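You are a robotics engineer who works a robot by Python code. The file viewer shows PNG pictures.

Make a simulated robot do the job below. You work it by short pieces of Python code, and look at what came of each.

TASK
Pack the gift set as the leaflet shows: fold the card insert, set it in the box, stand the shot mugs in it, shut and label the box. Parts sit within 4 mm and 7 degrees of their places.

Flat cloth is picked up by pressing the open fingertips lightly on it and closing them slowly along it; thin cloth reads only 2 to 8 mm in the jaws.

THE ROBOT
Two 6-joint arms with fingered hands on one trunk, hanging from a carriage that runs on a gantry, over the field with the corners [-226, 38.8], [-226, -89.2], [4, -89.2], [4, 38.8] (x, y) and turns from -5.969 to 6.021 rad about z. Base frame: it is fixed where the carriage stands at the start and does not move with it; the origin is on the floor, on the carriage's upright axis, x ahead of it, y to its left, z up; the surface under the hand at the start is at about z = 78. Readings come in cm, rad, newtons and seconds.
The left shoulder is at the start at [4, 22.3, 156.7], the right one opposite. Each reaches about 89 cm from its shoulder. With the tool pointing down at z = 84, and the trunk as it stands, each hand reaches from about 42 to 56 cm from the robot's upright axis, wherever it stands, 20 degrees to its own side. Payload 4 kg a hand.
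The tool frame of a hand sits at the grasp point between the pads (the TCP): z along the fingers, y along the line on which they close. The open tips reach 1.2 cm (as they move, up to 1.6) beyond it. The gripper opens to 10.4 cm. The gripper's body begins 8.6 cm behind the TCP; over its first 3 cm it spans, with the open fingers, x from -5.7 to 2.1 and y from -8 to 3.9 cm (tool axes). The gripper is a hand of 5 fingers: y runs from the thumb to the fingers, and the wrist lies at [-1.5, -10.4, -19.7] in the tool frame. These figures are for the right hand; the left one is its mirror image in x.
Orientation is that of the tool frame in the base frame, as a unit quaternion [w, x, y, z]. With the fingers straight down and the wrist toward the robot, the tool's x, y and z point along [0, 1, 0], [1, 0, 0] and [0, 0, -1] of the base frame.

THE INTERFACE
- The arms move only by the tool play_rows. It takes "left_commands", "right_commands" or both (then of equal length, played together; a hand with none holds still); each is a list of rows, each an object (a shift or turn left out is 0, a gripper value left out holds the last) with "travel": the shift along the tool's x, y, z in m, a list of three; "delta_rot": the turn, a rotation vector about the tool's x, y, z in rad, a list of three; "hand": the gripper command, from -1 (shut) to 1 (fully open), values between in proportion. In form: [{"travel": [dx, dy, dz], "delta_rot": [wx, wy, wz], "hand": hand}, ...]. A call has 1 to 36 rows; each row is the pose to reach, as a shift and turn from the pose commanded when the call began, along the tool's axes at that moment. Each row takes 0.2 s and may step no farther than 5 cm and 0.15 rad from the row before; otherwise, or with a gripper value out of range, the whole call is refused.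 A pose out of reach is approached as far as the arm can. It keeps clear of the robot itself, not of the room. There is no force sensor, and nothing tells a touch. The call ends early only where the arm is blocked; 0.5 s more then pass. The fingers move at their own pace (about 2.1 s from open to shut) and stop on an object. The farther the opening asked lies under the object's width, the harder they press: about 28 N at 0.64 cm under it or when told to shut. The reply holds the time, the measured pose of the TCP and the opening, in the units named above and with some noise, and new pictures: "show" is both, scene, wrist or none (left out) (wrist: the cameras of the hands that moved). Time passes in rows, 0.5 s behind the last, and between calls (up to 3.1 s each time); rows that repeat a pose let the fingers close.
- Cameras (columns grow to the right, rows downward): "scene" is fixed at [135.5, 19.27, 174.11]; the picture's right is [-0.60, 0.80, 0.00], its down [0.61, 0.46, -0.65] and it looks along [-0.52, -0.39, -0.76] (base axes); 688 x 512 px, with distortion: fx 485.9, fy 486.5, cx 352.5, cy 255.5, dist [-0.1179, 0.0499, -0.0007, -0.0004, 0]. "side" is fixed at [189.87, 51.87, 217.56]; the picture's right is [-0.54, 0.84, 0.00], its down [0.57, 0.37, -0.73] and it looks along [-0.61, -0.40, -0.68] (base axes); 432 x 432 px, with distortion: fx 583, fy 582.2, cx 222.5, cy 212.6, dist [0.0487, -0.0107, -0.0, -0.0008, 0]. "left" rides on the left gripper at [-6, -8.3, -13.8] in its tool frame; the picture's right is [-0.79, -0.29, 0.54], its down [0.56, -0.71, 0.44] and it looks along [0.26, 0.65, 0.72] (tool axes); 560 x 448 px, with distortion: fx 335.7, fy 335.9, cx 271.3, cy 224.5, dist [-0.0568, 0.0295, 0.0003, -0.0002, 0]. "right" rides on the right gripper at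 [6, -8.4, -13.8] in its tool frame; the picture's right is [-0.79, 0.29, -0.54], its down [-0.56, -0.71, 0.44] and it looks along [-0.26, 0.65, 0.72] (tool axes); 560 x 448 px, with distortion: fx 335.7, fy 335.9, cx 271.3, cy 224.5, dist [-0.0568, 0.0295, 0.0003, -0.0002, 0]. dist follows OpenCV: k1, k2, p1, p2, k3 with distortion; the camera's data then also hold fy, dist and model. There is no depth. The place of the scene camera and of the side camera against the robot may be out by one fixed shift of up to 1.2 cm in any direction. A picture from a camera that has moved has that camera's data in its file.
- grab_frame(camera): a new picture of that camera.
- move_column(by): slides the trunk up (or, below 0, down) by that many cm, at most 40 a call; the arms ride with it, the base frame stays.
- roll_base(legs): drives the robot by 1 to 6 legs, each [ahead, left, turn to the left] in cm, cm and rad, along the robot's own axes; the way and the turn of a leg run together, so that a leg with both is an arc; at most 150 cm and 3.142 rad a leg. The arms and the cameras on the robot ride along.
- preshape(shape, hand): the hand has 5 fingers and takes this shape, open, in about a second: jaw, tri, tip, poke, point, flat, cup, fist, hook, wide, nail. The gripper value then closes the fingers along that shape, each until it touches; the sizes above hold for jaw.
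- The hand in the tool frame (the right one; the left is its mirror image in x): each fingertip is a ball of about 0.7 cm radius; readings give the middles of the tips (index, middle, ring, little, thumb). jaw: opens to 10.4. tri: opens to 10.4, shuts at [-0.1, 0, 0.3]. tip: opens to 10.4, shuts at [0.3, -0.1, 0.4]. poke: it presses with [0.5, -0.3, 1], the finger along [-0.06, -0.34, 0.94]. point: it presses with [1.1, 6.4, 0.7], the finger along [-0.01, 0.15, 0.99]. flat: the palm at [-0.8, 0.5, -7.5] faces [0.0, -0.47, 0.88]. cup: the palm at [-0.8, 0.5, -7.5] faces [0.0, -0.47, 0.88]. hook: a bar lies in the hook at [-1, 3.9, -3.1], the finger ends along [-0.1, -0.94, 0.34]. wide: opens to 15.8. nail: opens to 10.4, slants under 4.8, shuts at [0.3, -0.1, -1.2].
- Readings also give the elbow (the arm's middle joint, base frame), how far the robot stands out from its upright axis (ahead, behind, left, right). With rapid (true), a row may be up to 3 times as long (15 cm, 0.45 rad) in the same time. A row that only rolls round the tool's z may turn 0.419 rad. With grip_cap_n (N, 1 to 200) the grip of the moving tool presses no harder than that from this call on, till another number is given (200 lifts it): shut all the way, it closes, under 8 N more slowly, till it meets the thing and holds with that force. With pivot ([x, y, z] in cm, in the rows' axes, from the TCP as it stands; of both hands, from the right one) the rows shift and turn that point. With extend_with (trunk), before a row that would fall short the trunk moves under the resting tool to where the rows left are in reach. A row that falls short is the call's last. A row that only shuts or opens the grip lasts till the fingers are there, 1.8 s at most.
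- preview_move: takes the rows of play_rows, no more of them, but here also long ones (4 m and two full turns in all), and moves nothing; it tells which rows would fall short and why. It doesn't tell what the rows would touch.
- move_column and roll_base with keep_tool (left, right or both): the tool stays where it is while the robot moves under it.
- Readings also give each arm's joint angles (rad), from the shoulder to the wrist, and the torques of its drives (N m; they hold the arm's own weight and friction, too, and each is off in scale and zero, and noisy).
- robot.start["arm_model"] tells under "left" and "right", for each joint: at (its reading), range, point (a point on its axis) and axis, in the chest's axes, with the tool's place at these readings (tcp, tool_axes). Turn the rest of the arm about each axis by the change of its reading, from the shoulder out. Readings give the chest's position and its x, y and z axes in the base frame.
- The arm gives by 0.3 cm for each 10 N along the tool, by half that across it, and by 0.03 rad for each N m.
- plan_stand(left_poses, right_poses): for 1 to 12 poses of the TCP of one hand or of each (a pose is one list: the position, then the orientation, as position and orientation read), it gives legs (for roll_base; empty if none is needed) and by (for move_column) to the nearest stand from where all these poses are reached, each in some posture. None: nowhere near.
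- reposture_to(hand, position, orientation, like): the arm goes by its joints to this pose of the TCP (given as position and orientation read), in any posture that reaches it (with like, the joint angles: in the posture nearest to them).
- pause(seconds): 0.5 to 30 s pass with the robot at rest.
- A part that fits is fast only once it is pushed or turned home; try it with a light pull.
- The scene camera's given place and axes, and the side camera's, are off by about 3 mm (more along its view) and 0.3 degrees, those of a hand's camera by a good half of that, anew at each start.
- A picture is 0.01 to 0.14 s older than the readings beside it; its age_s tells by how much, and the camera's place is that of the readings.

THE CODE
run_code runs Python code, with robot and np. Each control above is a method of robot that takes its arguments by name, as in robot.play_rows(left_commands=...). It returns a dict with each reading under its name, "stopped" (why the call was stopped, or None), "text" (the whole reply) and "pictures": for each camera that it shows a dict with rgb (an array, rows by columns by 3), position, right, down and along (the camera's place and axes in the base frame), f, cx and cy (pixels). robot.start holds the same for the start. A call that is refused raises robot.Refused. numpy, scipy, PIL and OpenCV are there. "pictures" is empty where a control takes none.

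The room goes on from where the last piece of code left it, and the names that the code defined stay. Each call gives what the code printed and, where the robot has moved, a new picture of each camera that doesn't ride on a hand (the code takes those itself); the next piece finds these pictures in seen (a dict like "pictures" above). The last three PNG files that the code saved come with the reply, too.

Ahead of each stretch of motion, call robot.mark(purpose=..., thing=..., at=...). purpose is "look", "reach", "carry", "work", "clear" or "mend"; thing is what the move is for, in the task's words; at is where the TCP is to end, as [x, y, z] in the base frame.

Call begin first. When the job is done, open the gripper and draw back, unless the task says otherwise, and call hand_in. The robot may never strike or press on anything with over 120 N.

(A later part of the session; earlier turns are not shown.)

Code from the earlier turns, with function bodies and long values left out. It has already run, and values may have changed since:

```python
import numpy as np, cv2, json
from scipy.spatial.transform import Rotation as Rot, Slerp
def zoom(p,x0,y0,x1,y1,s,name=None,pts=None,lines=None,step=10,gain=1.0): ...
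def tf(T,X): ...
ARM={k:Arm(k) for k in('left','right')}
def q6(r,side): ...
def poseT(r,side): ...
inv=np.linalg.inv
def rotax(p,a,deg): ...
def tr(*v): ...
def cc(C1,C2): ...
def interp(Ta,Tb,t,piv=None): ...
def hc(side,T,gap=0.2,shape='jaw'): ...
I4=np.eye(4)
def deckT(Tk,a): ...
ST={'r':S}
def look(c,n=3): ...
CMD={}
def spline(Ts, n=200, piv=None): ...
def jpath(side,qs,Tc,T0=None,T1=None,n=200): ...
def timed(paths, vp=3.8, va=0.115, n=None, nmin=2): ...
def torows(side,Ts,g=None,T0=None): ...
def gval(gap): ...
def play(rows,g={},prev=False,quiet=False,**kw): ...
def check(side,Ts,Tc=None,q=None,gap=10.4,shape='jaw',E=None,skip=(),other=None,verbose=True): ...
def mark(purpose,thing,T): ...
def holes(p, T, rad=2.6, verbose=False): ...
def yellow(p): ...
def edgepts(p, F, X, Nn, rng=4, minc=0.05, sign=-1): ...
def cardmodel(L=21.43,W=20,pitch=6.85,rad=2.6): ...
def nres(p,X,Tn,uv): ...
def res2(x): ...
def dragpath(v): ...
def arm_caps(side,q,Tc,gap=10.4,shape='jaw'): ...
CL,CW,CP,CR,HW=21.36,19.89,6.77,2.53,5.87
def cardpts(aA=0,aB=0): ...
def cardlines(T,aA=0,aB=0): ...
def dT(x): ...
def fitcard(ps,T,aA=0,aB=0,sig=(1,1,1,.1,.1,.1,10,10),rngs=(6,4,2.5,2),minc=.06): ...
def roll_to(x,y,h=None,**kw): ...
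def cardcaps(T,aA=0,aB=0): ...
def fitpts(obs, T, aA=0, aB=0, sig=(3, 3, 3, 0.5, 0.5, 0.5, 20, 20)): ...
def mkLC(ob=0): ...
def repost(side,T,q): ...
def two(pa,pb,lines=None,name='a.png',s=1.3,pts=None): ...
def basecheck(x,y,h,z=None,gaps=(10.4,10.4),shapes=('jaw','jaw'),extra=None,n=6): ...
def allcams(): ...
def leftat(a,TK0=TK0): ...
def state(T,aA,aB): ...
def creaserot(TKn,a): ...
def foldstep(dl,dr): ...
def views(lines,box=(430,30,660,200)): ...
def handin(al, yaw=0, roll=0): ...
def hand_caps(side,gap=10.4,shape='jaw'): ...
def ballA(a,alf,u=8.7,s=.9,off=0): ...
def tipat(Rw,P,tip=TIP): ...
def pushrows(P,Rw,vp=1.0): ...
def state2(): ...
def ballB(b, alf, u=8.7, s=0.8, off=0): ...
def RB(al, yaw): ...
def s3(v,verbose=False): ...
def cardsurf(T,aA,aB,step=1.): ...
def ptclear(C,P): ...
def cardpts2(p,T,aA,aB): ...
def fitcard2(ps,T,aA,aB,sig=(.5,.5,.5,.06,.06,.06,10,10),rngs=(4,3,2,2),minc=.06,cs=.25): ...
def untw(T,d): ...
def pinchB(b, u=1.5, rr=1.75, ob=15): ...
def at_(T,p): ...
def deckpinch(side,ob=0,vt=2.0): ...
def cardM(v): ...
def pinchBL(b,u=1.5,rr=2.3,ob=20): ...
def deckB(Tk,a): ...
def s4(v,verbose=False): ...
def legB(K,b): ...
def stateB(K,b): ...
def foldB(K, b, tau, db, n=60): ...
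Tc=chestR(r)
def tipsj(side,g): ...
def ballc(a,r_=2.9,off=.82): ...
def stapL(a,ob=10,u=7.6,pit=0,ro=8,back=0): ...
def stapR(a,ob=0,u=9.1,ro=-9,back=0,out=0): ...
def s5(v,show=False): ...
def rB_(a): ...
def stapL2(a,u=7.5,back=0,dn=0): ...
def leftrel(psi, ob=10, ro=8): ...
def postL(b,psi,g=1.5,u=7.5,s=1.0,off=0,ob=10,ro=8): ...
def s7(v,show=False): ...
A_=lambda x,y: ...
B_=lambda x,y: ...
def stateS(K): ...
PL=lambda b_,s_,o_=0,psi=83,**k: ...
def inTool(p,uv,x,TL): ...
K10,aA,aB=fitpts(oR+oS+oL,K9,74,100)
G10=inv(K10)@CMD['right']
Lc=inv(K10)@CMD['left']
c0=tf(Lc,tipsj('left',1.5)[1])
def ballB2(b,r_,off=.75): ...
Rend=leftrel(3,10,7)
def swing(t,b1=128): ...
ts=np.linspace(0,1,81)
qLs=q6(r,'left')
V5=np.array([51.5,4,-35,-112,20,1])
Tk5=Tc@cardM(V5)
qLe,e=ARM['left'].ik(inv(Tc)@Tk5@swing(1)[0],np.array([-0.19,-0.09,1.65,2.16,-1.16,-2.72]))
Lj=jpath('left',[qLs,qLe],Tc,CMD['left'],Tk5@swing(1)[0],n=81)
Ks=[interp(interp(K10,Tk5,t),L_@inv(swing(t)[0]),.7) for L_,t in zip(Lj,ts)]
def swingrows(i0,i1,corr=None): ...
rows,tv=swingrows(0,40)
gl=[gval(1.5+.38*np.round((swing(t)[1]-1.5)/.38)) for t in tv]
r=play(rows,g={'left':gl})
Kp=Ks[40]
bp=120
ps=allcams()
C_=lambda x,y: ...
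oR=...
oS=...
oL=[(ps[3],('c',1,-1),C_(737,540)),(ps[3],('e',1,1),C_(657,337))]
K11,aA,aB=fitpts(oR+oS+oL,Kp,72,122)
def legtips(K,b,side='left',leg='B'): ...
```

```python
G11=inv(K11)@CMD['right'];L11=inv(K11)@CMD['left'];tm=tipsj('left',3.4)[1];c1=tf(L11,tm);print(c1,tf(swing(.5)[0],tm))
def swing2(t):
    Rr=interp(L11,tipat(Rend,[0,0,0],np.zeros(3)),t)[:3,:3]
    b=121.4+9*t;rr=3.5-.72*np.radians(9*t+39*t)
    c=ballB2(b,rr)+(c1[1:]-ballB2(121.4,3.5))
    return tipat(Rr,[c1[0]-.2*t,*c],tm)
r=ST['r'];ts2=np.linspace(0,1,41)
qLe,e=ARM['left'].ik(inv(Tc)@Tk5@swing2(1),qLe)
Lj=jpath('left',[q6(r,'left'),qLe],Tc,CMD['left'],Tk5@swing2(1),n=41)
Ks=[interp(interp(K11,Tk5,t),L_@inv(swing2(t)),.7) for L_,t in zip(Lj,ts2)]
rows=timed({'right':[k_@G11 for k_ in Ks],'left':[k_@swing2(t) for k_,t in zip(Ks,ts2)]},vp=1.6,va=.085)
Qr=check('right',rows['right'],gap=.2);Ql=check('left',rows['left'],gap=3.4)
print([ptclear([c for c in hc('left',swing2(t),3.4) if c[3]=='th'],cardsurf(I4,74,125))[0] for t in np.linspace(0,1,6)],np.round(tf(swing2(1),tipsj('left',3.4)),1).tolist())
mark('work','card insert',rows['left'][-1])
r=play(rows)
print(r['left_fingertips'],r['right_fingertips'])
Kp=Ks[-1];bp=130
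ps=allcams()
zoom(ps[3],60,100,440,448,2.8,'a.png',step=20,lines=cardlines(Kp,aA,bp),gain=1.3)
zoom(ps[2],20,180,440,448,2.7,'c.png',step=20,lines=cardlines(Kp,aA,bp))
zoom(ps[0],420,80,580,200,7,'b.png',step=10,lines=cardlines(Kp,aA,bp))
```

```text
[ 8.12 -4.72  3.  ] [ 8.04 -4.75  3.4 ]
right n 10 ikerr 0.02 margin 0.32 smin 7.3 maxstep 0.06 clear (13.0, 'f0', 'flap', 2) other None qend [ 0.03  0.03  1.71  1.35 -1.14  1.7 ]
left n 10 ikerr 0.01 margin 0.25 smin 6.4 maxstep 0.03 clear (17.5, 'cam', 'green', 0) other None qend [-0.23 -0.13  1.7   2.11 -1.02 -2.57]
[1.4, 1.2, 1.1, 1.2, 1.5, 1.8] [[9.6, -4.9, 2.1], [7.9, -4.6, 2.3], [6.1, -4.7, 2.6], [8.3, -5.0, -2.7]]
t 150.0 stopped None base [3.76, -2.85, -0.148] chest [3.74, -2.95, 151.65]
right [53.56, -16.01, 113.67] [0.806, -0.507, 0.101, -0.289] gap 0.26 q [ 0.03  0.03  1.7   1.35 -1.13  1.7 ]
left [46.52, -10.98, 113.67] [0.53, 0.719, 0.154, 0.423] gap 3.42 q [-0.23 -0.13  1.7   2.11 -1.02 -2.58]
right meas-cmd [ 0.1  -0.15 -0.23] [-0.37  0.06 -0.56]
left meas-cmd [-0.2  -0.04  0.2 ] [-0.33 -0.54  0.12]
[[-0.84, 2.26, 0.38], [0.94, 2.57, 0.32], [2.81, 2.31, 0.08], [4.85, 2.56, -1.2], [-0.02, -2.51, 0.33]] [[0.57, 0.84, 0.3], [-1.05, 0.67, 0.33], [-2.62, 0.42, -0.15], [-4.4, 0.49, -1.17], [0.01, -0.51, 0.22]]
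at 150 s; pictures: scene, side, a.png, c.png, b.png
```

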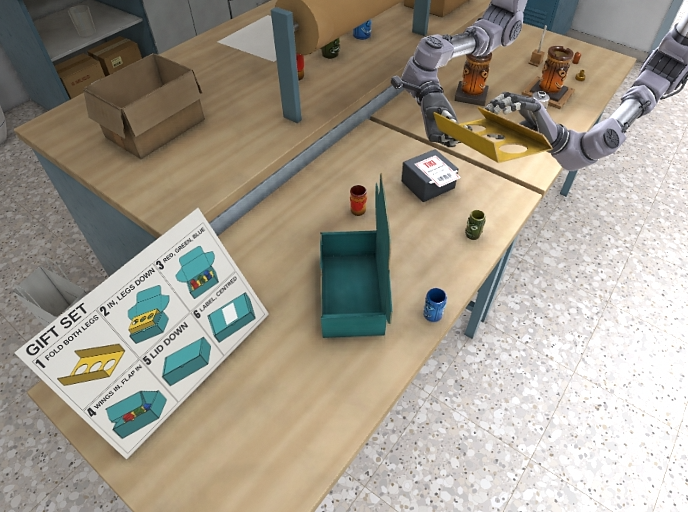

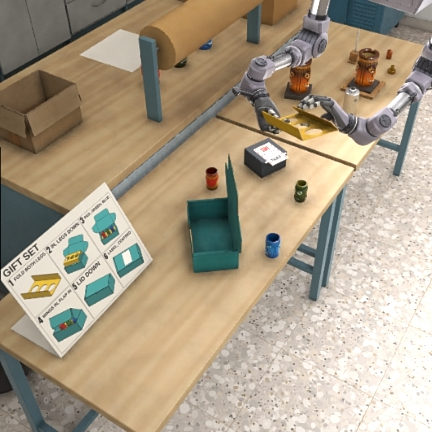

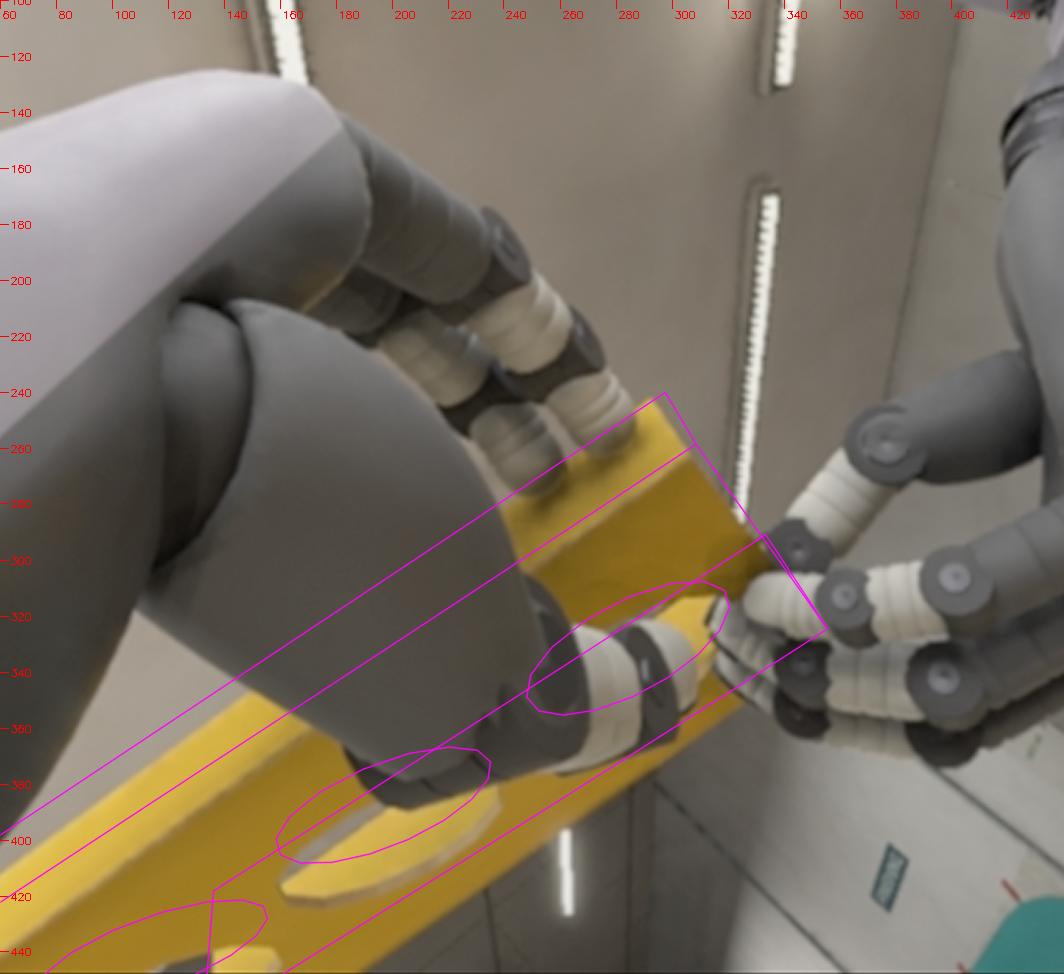

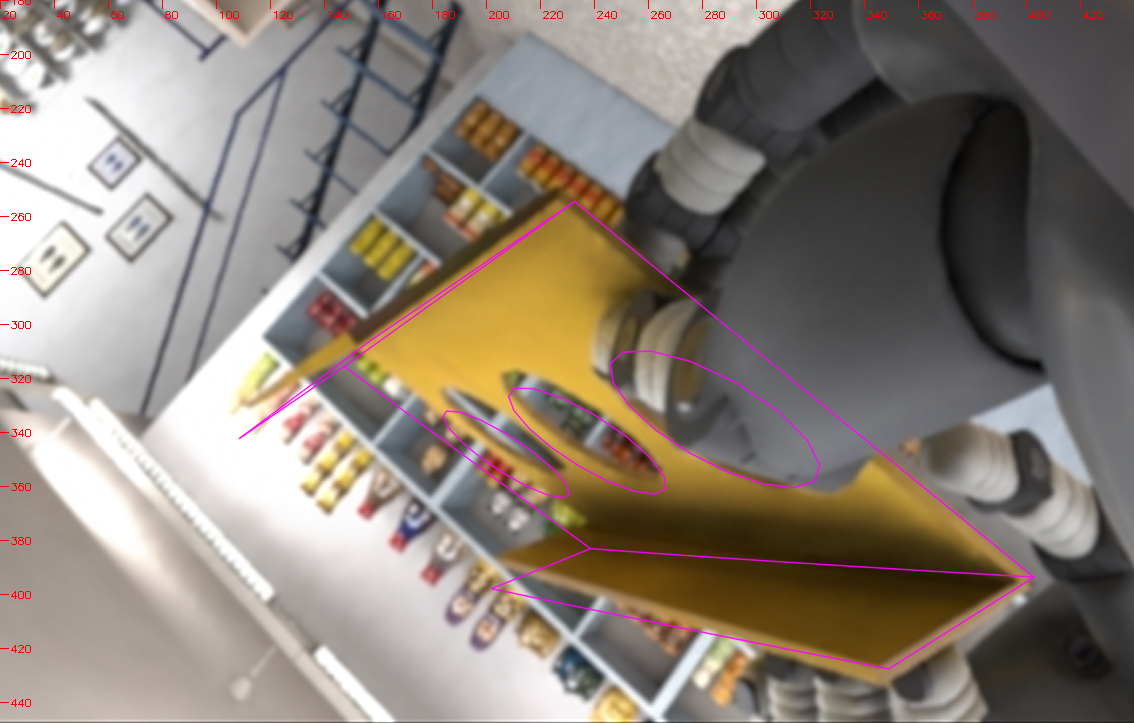

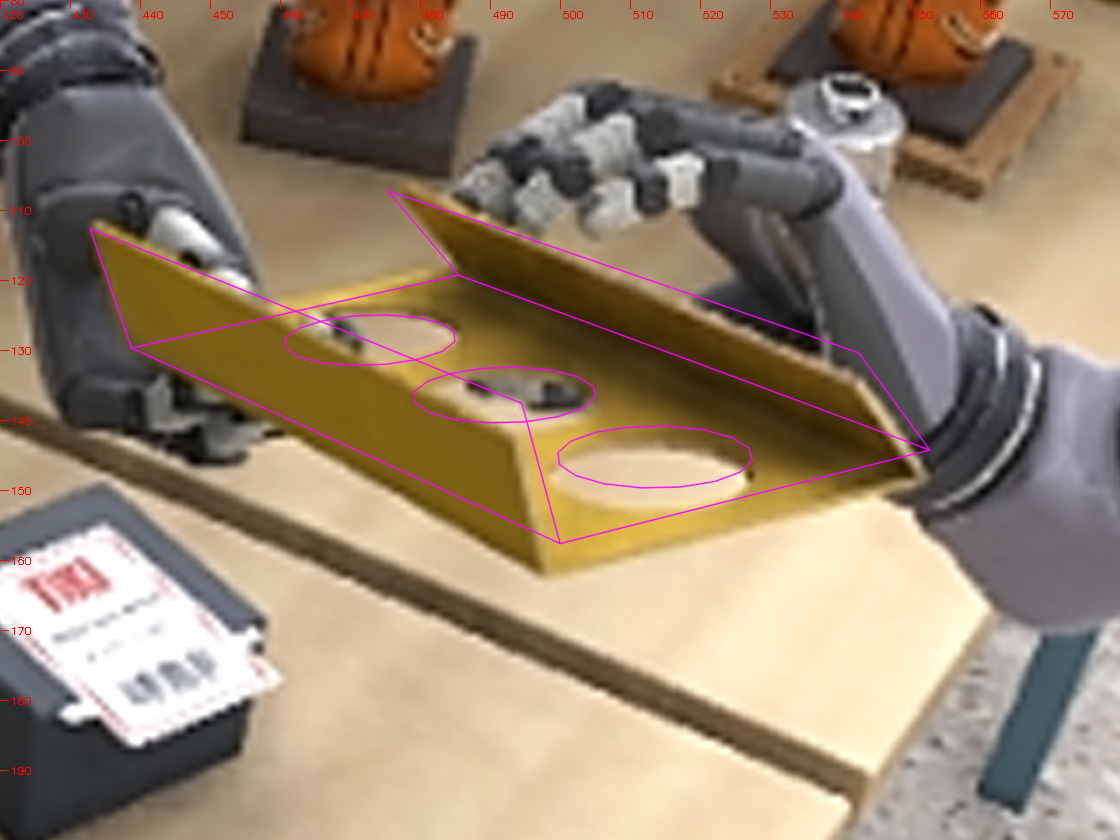

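```python
B_=lambda x,y:np.array([420+x/7,80+y/7])
oR=[(ps[2],('c',1,1),A_(560,196)),(ps[2],('e',1,1),A_(355,337)),(ps[2],('e',-1,1),A_(232,412)),(ps[2],('c',1,-1),A_(1025,582)),(ps[2],('e',1,-1),A_(884,680)),(ps[2],('c',-1,-1),A_(586,528)),(ps[2],('e',-1,-1),A_(496,558)),(ps[2],('h',-1),A_(503,429)),(ps[2],('h',0),A_(580,422))]
oS=[(ps[0],('c',1,1),B_(132,342)),(ps[0],('e',1,1),B_(95,222)),(ps[0],('e',-1,1),B_(512,430)),(ps[0],('c',-1,1),B_(547,575)),(ps[0],('c',-1,-1),B_(925,480)),(ps[0],('e',-1,-1),B_(857,385)),(ps[0],('e',1,-1),B_(392,181)),(ps[0],('c',1,-1),B_(455,265)),(ps[0],('h',-1),B_(652,474))]
oL=[(ps[3],('c',1,-1),C_(683,448)),(ps[3],('e',1,-1),C_(652,400)),(ps[3],('h',0),C_(392,840))]
K12,aA,aB=fitpts(oR+oS+oL,Kp,72,130)
stateS(K12);print('turn',np.degrees(Rot.from_matrix((inv(Kp)@K12)[:3,:3]).as_rotvec()));legtips(K12,aB)
L12=inv(K12)@CMD['left'];print(np.round(tf(L12,tipsj('left',3.4)),2).tolist())
```

```text
pts res [ 2.   1.5 -0.   0.4  3.9 -0.4 -2.3 -1.3 -4.7 -1.1  1.  -1.  -1.9  3.2  0.5  1.9  0.5  1.8 -0.6  0.6 -1.1  1.  -0.6  1.2 -0.3  0.  -0.8  0.  -0.5
 -0.6 -0.   0.7  0.5  1.2 -1.1  0.9  0.5  0.2 -0.8 -2.1  0.6 -5.8] legs [ 71.55 127.98]
 right hand turn vs deck [-1.2  9.9  0.6] tips [[8.95, 3.78, -0.57], [8.92, 2.15, -0.62], [9.41, 0.56, -0.67], [10.38, -1.18, -1.15], [9.25, 3.04, 0.66]]
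 left tips [[10.04, -5.24, 2.09], [8.35, -5.02, 2.67], [6.44, -4.97, 2.71], [4.3, -5.9, 3.32], [8.49, -5.26, -2.49]] left z axis [ 0.15  0.99 -0.04]
turn [-0.26 -2.17 -0.83]
 on leg (u,r,n) [[10.04, 2.03, -0.79], [8.35, 2.63, -0.97], [6.44, 2.69, -0.95], [4.3, 2.6, -2.07], [8.49, -1.59, 2.02]]
[[9.91, -5.07, 1.99], [8.21, -4.77, 2.29], [6.42, -4.86, 2.62], [8.39, -5.17, -2.71]]
at 150 s; pictures: none, as the robot has not moved
```

```python
Rs=(K12[:3,:3].T@CMD['left'][:3,:3]);Rs=interp(L12,tipat(leftrel(1,9,9),[0,0,0],np.zeros(3)),.7)[:3,:3]
seq=[(132,2.57,3.0),(137,2.5,2.35),(143,2.45,1.7),(150,2.4,1.15),(160,2.35,.75),(170,2.3,.4),(177,2.3,.05)]
P=[K12@tipat(interp(L12,tipat(Rs,[0,0,0],np.zeros(3)),(i+1)/7)[:3,:3],[8.2,*(ballB2(b_,r_)+[.05,-.1*(1-i/6)])],tipsj('left',g_)[1]) for i,(b_,r_,g_) in enumerate(seq)]
print(np.round(tf(inv(K12)@P[-1],tipsj('left',.05)),2).tolist())
check('left',P,gap=.5,other=arm_caps('right',q6(ST['r'],'right'),Tc,.2))
mark('work','card insert',P[-1])
r=play({'left':P+[P[-1]]*2},g={'left':[gval(s[2]) for s in seq]+[gval(.05),-1]},grip_cap_n=200)
print(r['left_fingertips'],r['right_fingertips'])
Kp=K12;bp=175
ps=allcams()
zoom(ps[3],60,100,440,448,2.8,'a.png',step=20,lines=cardlines(Kp,aA,bp),gain=1.3)
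zoom(ps[2],20,180,440,448,2.7,'c.png',step=20,lines=cardlines(Kp,aA,bp))
zoom(ps[0],420,80,580,200,7,'b.png',step=10,lines=cardlines(Kp,aA,bp))
```

```text
[[9.76, -3.83, 0.62], [8.2, -3.56, 0.87], [6.57, -3.68, 1.21], [8.92, -3.83, -0.83]]
left n 7 ikerr 0.00 margin 0.26 smin 6.5 maxstep 0.02 clear (18.2, 'cam', 'green', 6) other (1.5, 'th', 'f3', 6) qend [-0.19 -0.14  1.64  2.12 -1.04 -2.6 ]
t 151.9 stopped None base [3.76, -2.85, -0.148] chest [3.74, -2.94, 151.65]
left [47.43, -11.75, 113.96] [0.539, 0.713, 0.148, 0.424] gap 3.01 q [-0.19 -0.14  1.66  2.12 -1.04 -2.6 ]
left meas-cmd [-0.22  0.13  0.35] [-0.32 -0.3  -0.24]
[[-0.69, 2.1, 0.44], [1.01, 2.35, 0.24], [2.78, 2.03, 0.0], [4.76, 1.97, -1.23], [-0.11, -1.8, 0.22]] [[0.67, 0.89, 0.29], [-1.05, 0.67, 0.33], [-2.55, 0.16, -0.3], [-4.4, 0.49, -1.17], [0.07, -0.52, 0.27]]
at 155 s; pictures: scene, side, a.png, c.png, b.png
```

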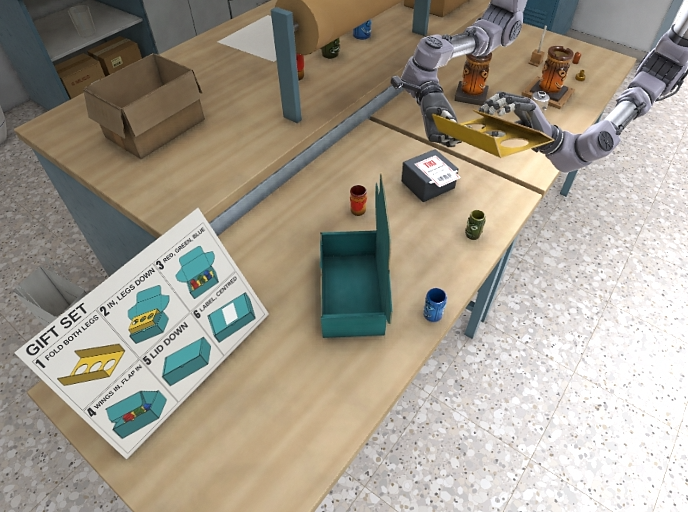

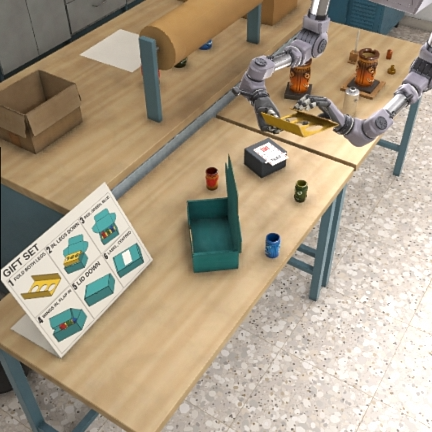

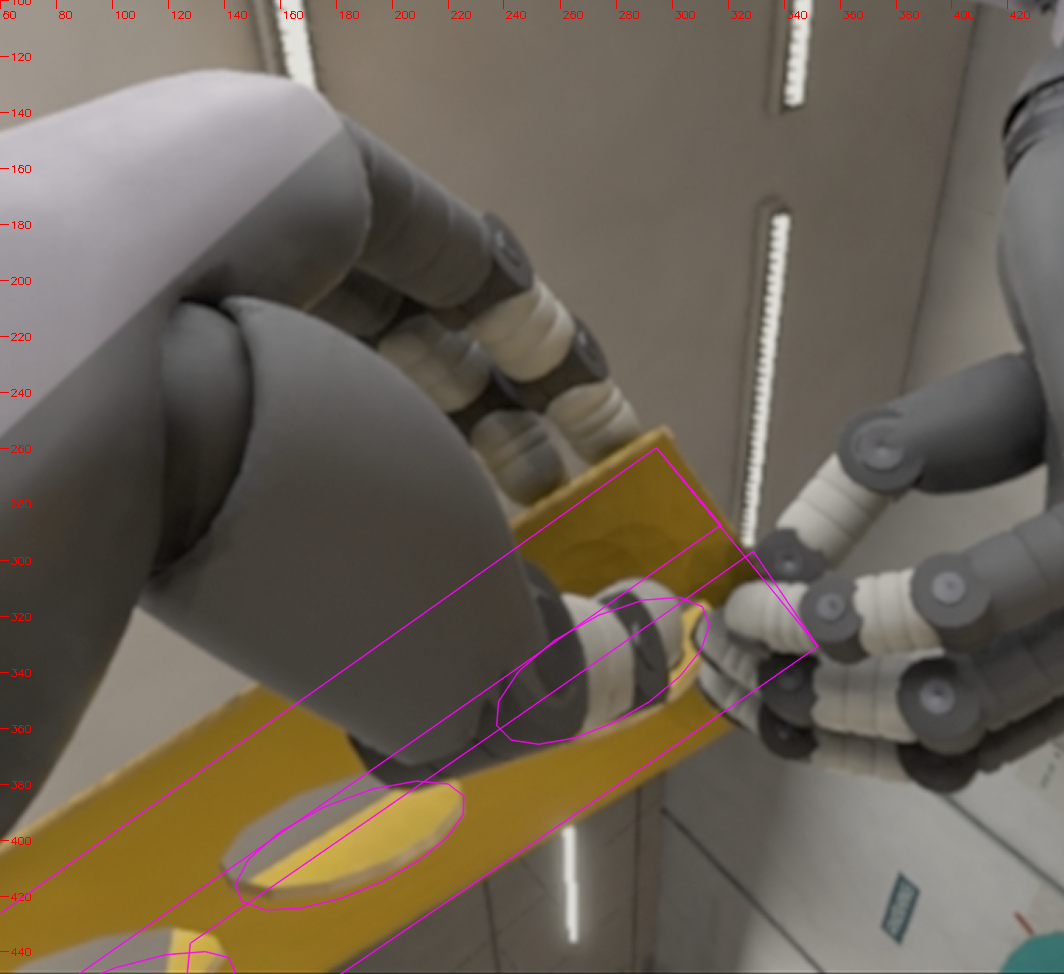

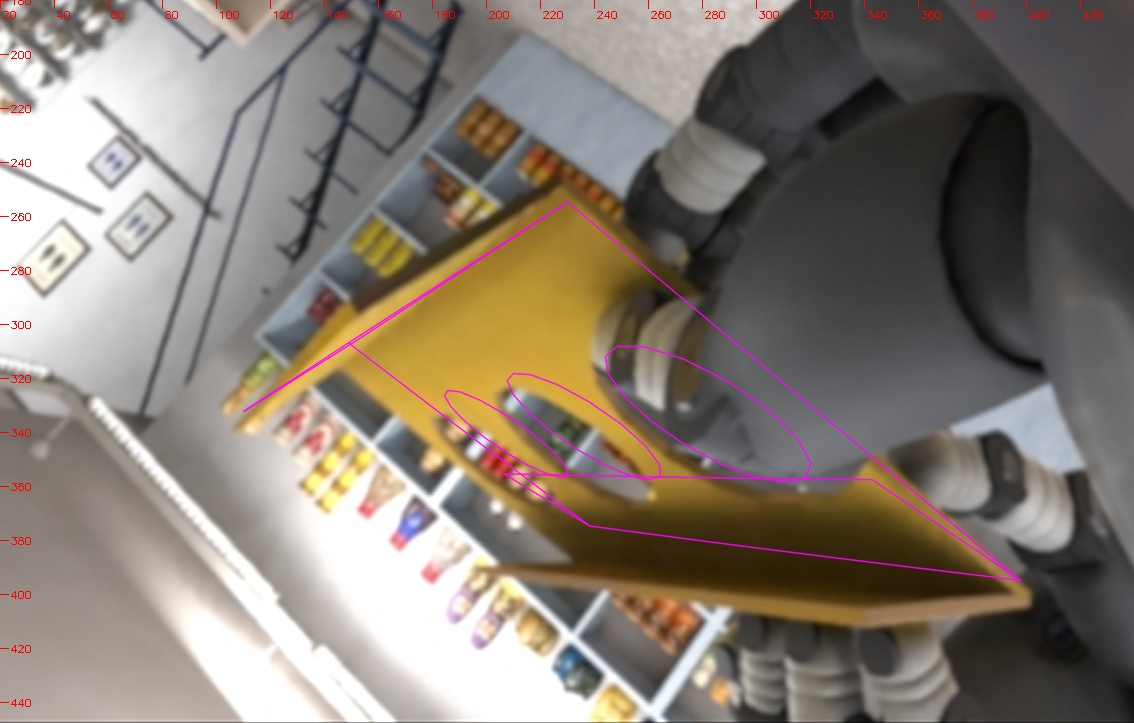

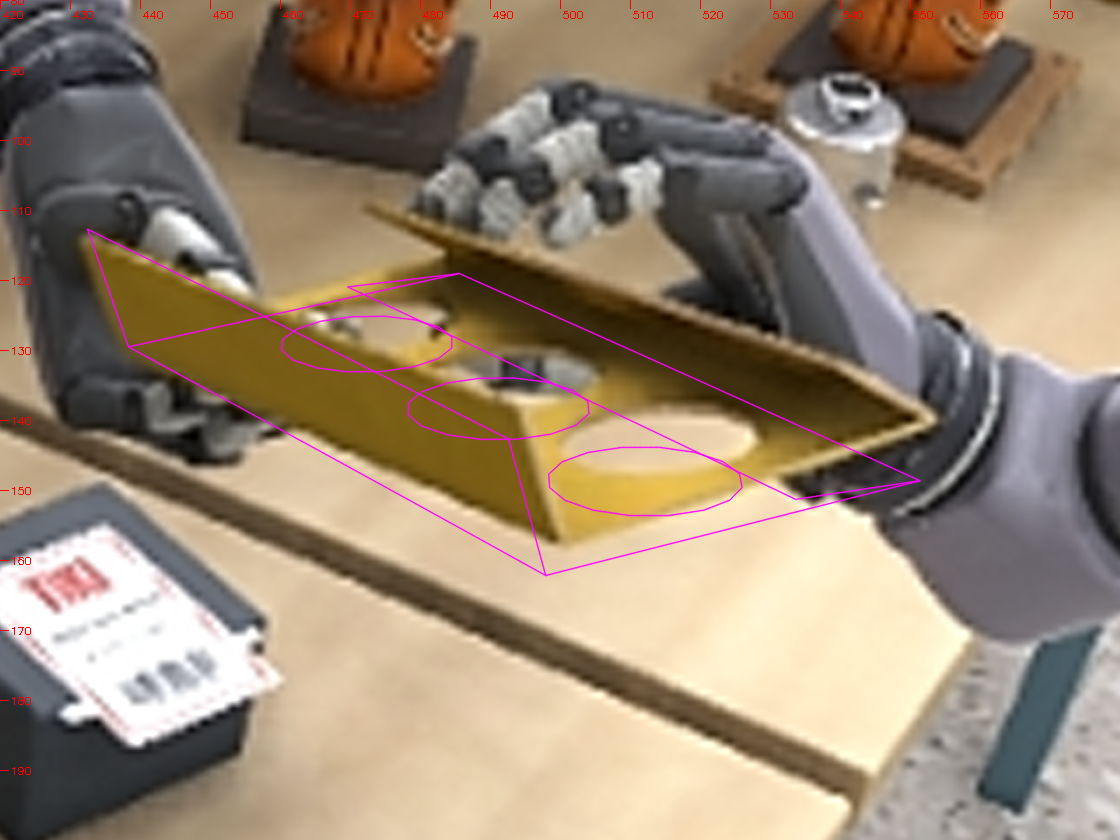

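```python
print(ST['r']['text'][:1500])
ps=allcams()
zoom(ps[3],60,100,440,448,2.8,'a.png',step=20,gain=1.3)
zoom(ps[2],20,180,440,448,2.7,'c.png',step=20)
zoom(ps[0],420,80,580,200,7,'b.png',step=10)
```

```text
time: 151.9
left_position: [47.43, -11.75, 113.96]
left_orientation: [0.539, 0.713, 0.148, 0.424]
left_finger_gap: 3.01
left_shape: jaw
left_fingertips: [[-0.69, 2.1, 0.44], [1.01, 2.35, 0.24], [2.78, 2.03, 0.0], [4.76, 1.97, -1.23], [-0.11, -1.8, 0.22]]
left_joint angles: [-0.19, -0.141, 0.0, 1.655, 2.119, -1.042, -2.597]
left_joint torques: [5.83, -4.34, 1.86, 7.55, 0.91, 0.49, 0.1]
left_elbow: [6.78, 14.38, 117.63]
right_position: [53.61, -16.02, 113.67]
right_orientation: [0.806, -0.508, 0.098, -0.287]
right_finger_gap: 0.25
right_shape: jaw
right_fingertips: [[0.67, 0.89, 0.29], [-1.05, 0.67, 0.33], [-2.55, 0.16, -0.3], [-4.4, 0.49, -1.17], [0.07, -0.52, 0.27]]
right_joint angles: [0.035, 0.03, 0.0, 1.7, 1.347, -1.133, 1.695]
right_joint torques: [8.67, -2.04, -0.09, 10.82, 1.56, -0.96, -0.12]
right_elbow: [8.14, -27.34, 117.38]
left joints allow a turn about the tool's z of: [0.873, -0.349]
trunk travel left (down, up): [-68.9, 11.1]
robot x, y, heading: [3.76, -2.85, -0.148]
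stands out: [53.4, 9.4, 28.6, 30.3]
chest position: [3.74, -2.94, 151.65]
chest axes: [[0.9885, -0.1513, 0.0], [0.1513, 0.9885, 0.0], [0.0, 0.0, 1.0]]
at 160 s; pictures: a.png, c.png, b.png
```

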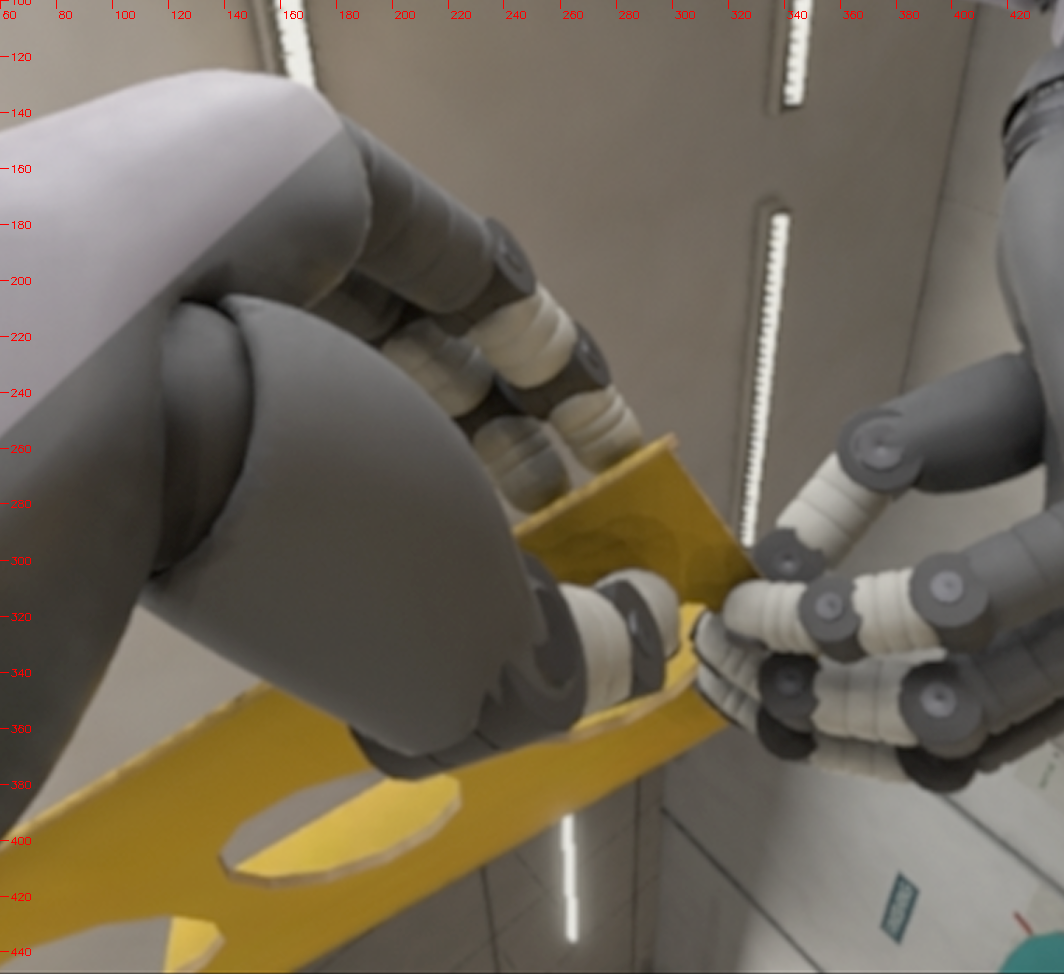

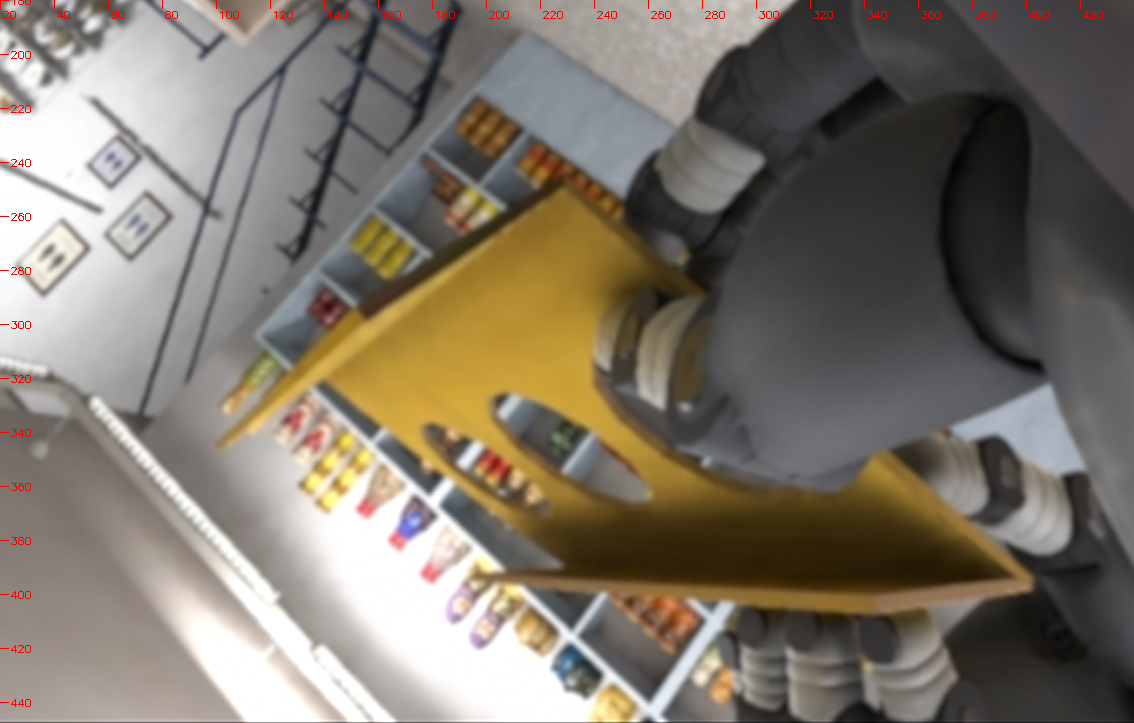

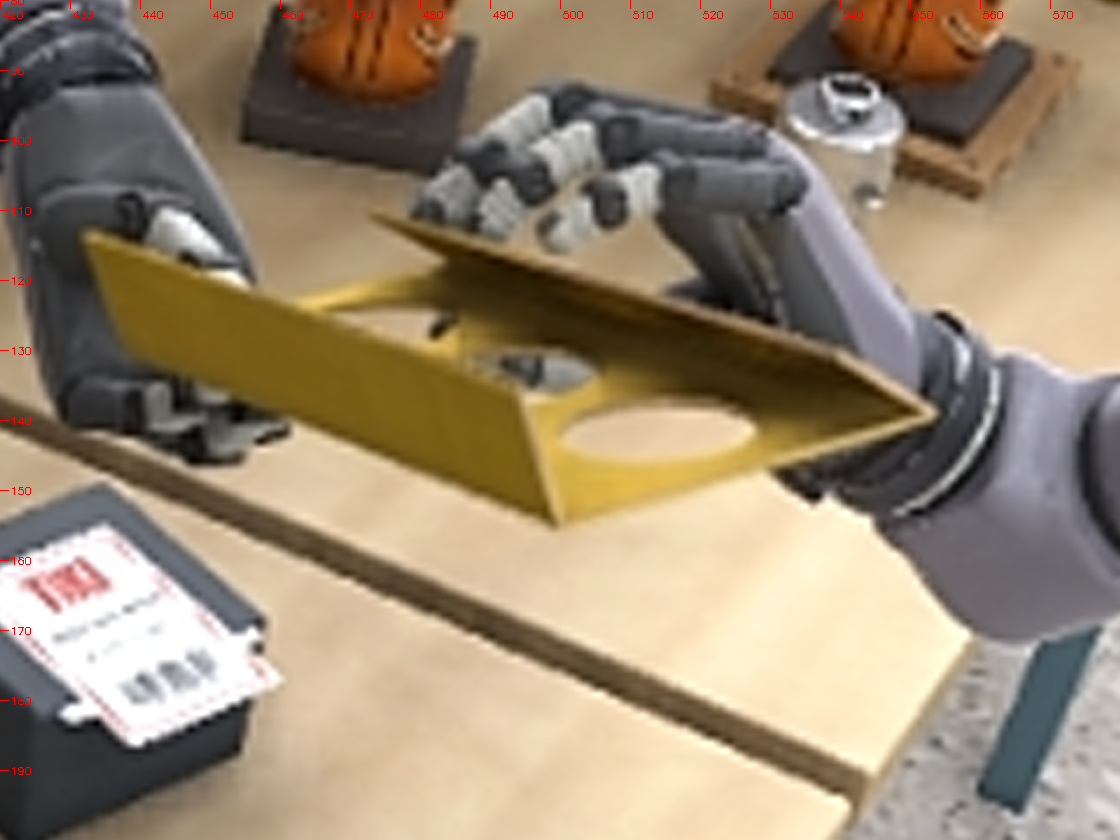

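```python
r=robot.pause(seconds=.5);ST['r']=r
print(r['time'],r['left_finger_gap'],r['left_fingertips'],r['right_fingertips'],r['left_joint torques'],r['right_joint torques'])
oR=[(ps[2],('c',1,1),A_(560,182)),(ps[2],('e',1,1),A_(360,311)),(ps[2],('e',-1,1),A_(218,446)),(ps[2],('c',-1,1),A_(318,382)),(ps[2],('c',1,-1),A_(1026,581)),(ps[2],('e',1,-1),A_(874,605)),(ps[2],('e',-1,-1),A_(476,576)),(ps[2],('h',-1),A_(487,467)),(ps[2],('h',0),A_(571,448))]
oS=[(ps[0],('e',1,1),B_(85,232)),(ps[0],('e',-1,1),B_(520,396)),(ps[0],('c',-1,1),B_(560,525)),(ps[0],('c',-1,-1),B_(935,412)),(ps[0],('e',-1,-1),B_(838,352)),(ps[0],('e',1,-1),B_(370,213)),(ps[0],('h',-1),B_(659,431))]
oL=[(ps[3],('c',1,-1),C_(670,438)),(ps[3],('h',0),C_(342,828))]
K13,aA,aB=fitpts(oR+oS+oL,K12,72,145)
stateS(K13);print('turn',np.degrees(Rot.from_matrix((inv(K12)@K13)[:3,:3]).as_rotvec()));legtips(K13,aB)
```

```text
162.8 2.61 [[-0.66, 1.94, 0.4], [1.0, 2.09, 0.29], [2.81, 1.92, -0.02], [4.7, 1.65, -1.24], [-0.11, -1.62, 0.17]] [[0.67, 0.89, 0.29], [-1.05, 0.67, 0.33], [-2.64, 0.38, -0.23], [-4.4, 0.49, -1.17], [0.03, -0.34, 0.12]] [5.74, -4.6, 1.67, 7.61, 1.08, 0.14, 0.08] [9.63, -1.58, -0.43, 10.22, 1.45, -0.78, -0.09]
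pts res [ 3.1  2.  -0.3  0.1  1.4  0.2  4.9 -1.6 -0.5 -1.2 -3.1 -0.  -1.2  1.2  2.   0.5  1.1  0.7 -1.1  0.9 -1.1 -1.7  0.  -0.4 -0.8  0.7 -0.8  0.  -1.4
  0.4 -0.9  0.6 -0.7  1.2  1.8 -4.7] legs [ 71.   143.07]
 right hand turn vs deck [ 0.1  5.9 -0.3] tips [[8.96, 3.85, -0.52], [8.9, 2.11, -0.57], [9.46, 0.49, -0.6], [10.34, -1.23, -1.08], [9.24, 3.02, 0.57]]
 left tips [[9.56, -4.14, 2.06], [7.93, -3.95, 2.34], [6.08, -3.93, 2.32], [3.99, -4.79, 2.2], [8.7, -4.17, -1.45]] left z axis [0.18 0.98 0.01]
turn [-1.27  4.17  1.32]
 on leg (u,r,n) [[9.56, 2.62, -0.6], [7.93, 2.94, -0.72], [6.08, 2.95, -0.69], [3.99, 2.19, -1.1], [8.7, 0.49, 2.18]]
at 163 s; pictures: scene, side
```

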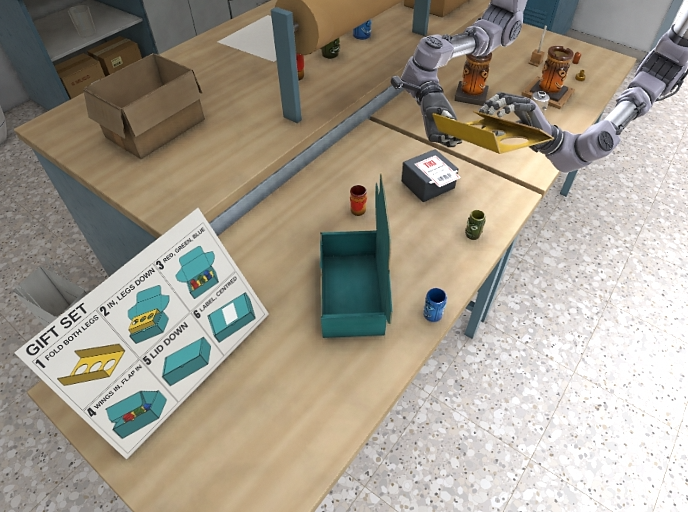

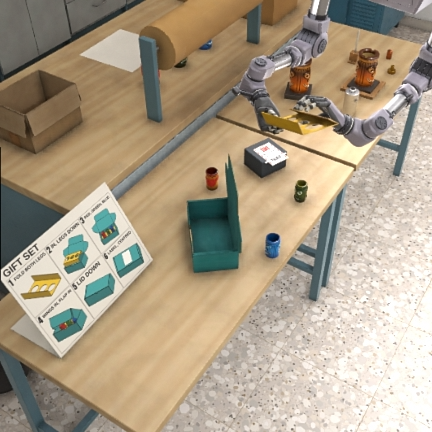

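```python
d=K13[:3,:3]@np.array([0,.25,.65])
P=[tr(*(d*t))@CMD['left'] for t in(.35,.7,1,1,1,1)]
mark('work','card insert',P[-1])
r=play({'left':P},g={'left':-1})
print(r['left_fingertips'],r['right_fingertips'])
ps=allcams()
zoom(ps[3],60,100,440,448,2.8,'a.png',step=20,gain=1.3)
zoom(ps[2],20,180,440,448,2.7,'c.png',step=20)
zoom(ps[0],420,80,580,200,7,'b.png',step=10)
```

```text
t 164.6 stopped None base [3.76, -2.85, -0.148] chest [3.74, -2.95, 151.65]
left [47.62, -12.21, 114.51] [0.538, 0.714, 0.148, 0.423] gap 2.26 q [-0.19 -0.15  1.67  2.09 -1.03 -2.58]
left meas-cmd [-0.12  0.01  0.3 ] [-0.19 -0.15 -0.27]
[[-0.67, 1.71, 0.41], [1.0, 1.93, 0.24], [2.7, 1.78, -0.04], [4.58, 1.55, -1.24], [-0.05, -1.41, 0.25]] [[0.67, 0.89, 0.29], [-1.05, 0.67, 0.33], [-2.61, 0.3, -0.3], [-4.4, 0.49, -1.17], [0.03, -0.34, 0.12]]
at 165 s; pictures: scene, side, a.png, c.png, b.png
```

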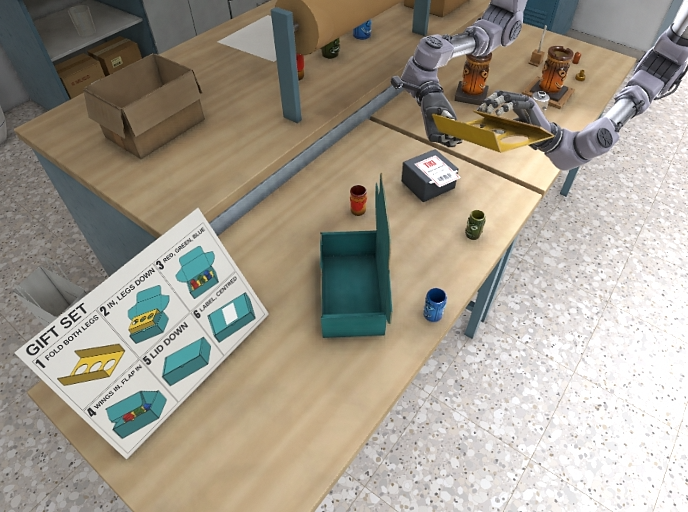

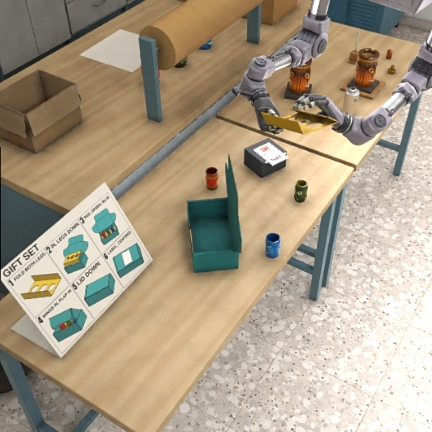

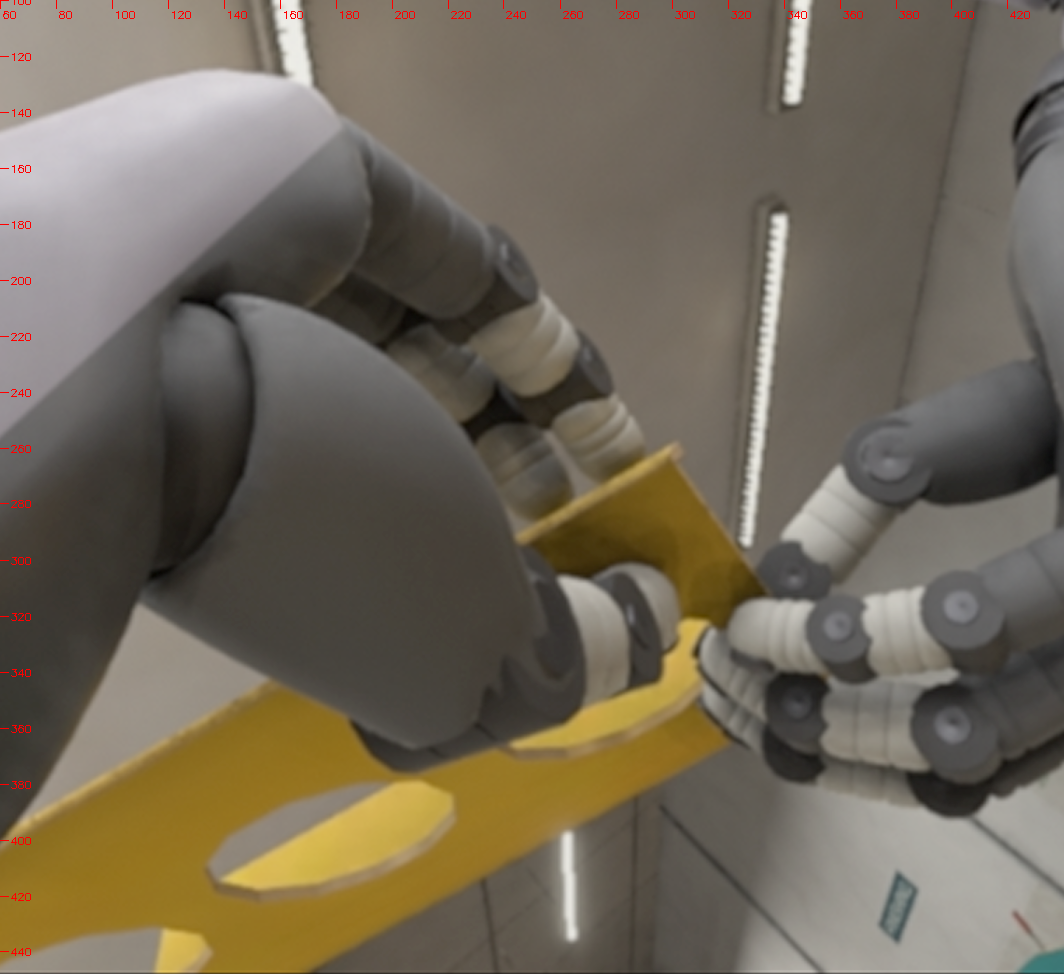

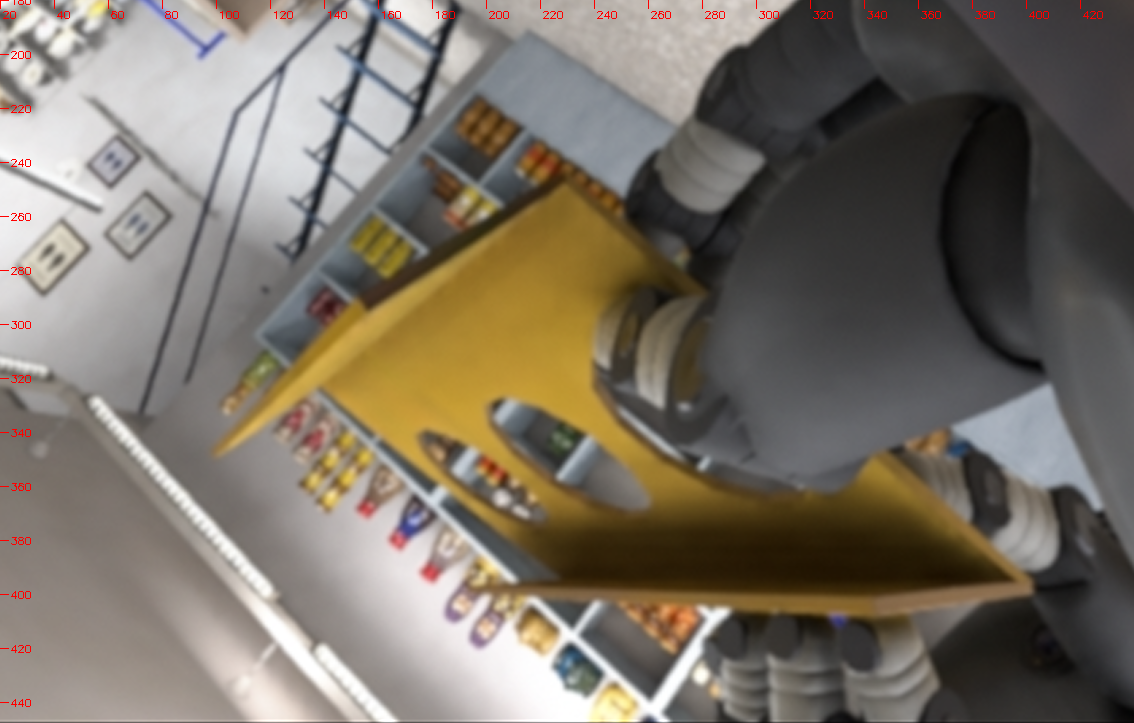

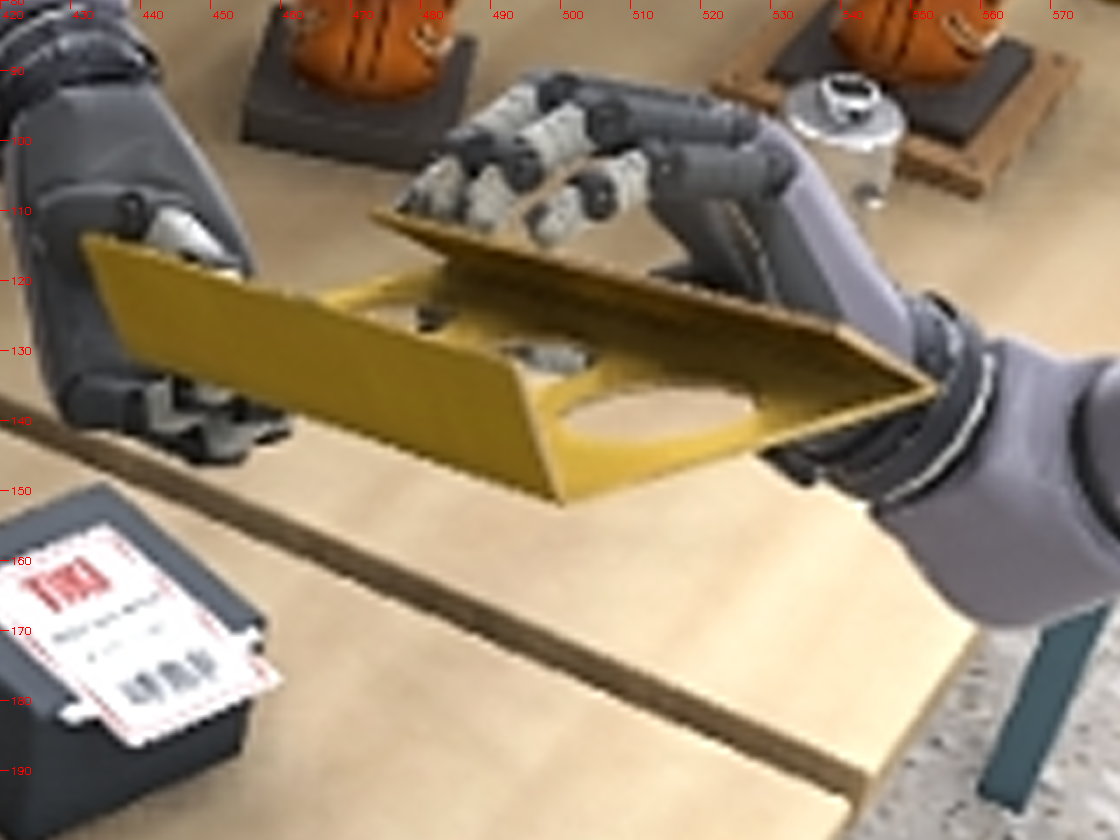

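```python
oR=[(ps[2],('c',1,1),A_(562,180)),(ps[2],('e',1,1),A_(361,304)),(ps[2],('e',-1,1),A_(212,457)),(ps[2],('c',-1,1),A_(318,388)),(ps[2],('c',1,-1),A_(1026,584)),(ps[2],('e',1,-1),A_(874,606)),(ps[2],('e',-1,-1),A_(472,589)),(ps[2],('h',-1),A_(482,476)),(ps[2],('h',0),A_(569,455))]
oS=[(ps[0],('e',1,1),B_(82,234)),(ps[0],('e',-1,1),B_(514,366)),(ps[0],('c',-1,1),B_(562,503)),(ps[0],('c',-1,-1),B_(938,386)),(ps[0],('e',-1,-1),B_(838,324)),(ps[0],('e',1,-1),B_(370,211)),(ps[0],('h',-1),B_(659,411))]
oL=[(ps[3],('c',1,-1),C_(676,449)),(ps[3],('h',0),C_(331,840))]
K14,aA,aB=fitpts(oR+oS+oL,K13,72,145)
stateS(K14);print('turn',np.degrees(Rot.from_matrix((inv(K13)@K14)[:3,:3]).as_rotvec()));legtips(K14,aB)
r=ST['r'];print(r['left_joint torques'],r['right_joint torques'])
pr=look('right',8)
zoom(pr,300,310,440,448,7.5,'c.png',step=20,gain=1.3,pts=tf(poseT(r,'left'),r['left_fingertips']),lines=cardlines(K14,aA,aB)[:3])
```

```text
pts res [ 3.2  2.8  0.2  0.4 -0.2 -0.   2.   0.4 -0.9  0.1 -3.2  0.2 -3.   1.6  1.2  1.8  0.1  1.8 -0.7  1.7 -0.4  1.   0.2  1.1 -0.6  2.  -0.7  1.9 -1.3
  1.1 -0.4  1.9  1.   5.3  3.9 -0.6] legs [ 70.62 143.59]
 right hand turn vs deck [ 0.8  4.5 -0.3] tips [[9.03, 3.89, -0.39], [8.97, 2.16, -0.46], [9.6, 0.55, -0.41], [10.42, -1.18, -0.97], [9.28, 3.05, 0.7]]
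 left tips [[9.64, -3.76, 2.51], [7.99, -3.64, 2.84], [6.26, -3.6, 2.79], [4.18, -4.43, 2.65], [8.82, -3.68, -0.56]] left z axis [0.18 0.98 0.03]
turn [-0.79  1.33  0.01]
 on leg (u,r,n) [[9.64, 3.19, -0.77], [7.99, 3.48, -0.96], [6.26, 3.48, -0.9], [4.18, 2.73, -1.27], [8.82, 1.43, 1.75]]
[5.85, -4.88, 1.59, 7.93, 1.17, 0.06, 0.08] [9.69, -1.27, -0.43, 9.6, 1.27, -0.74, -0.1]
at 165 s; pictures: c.png
```

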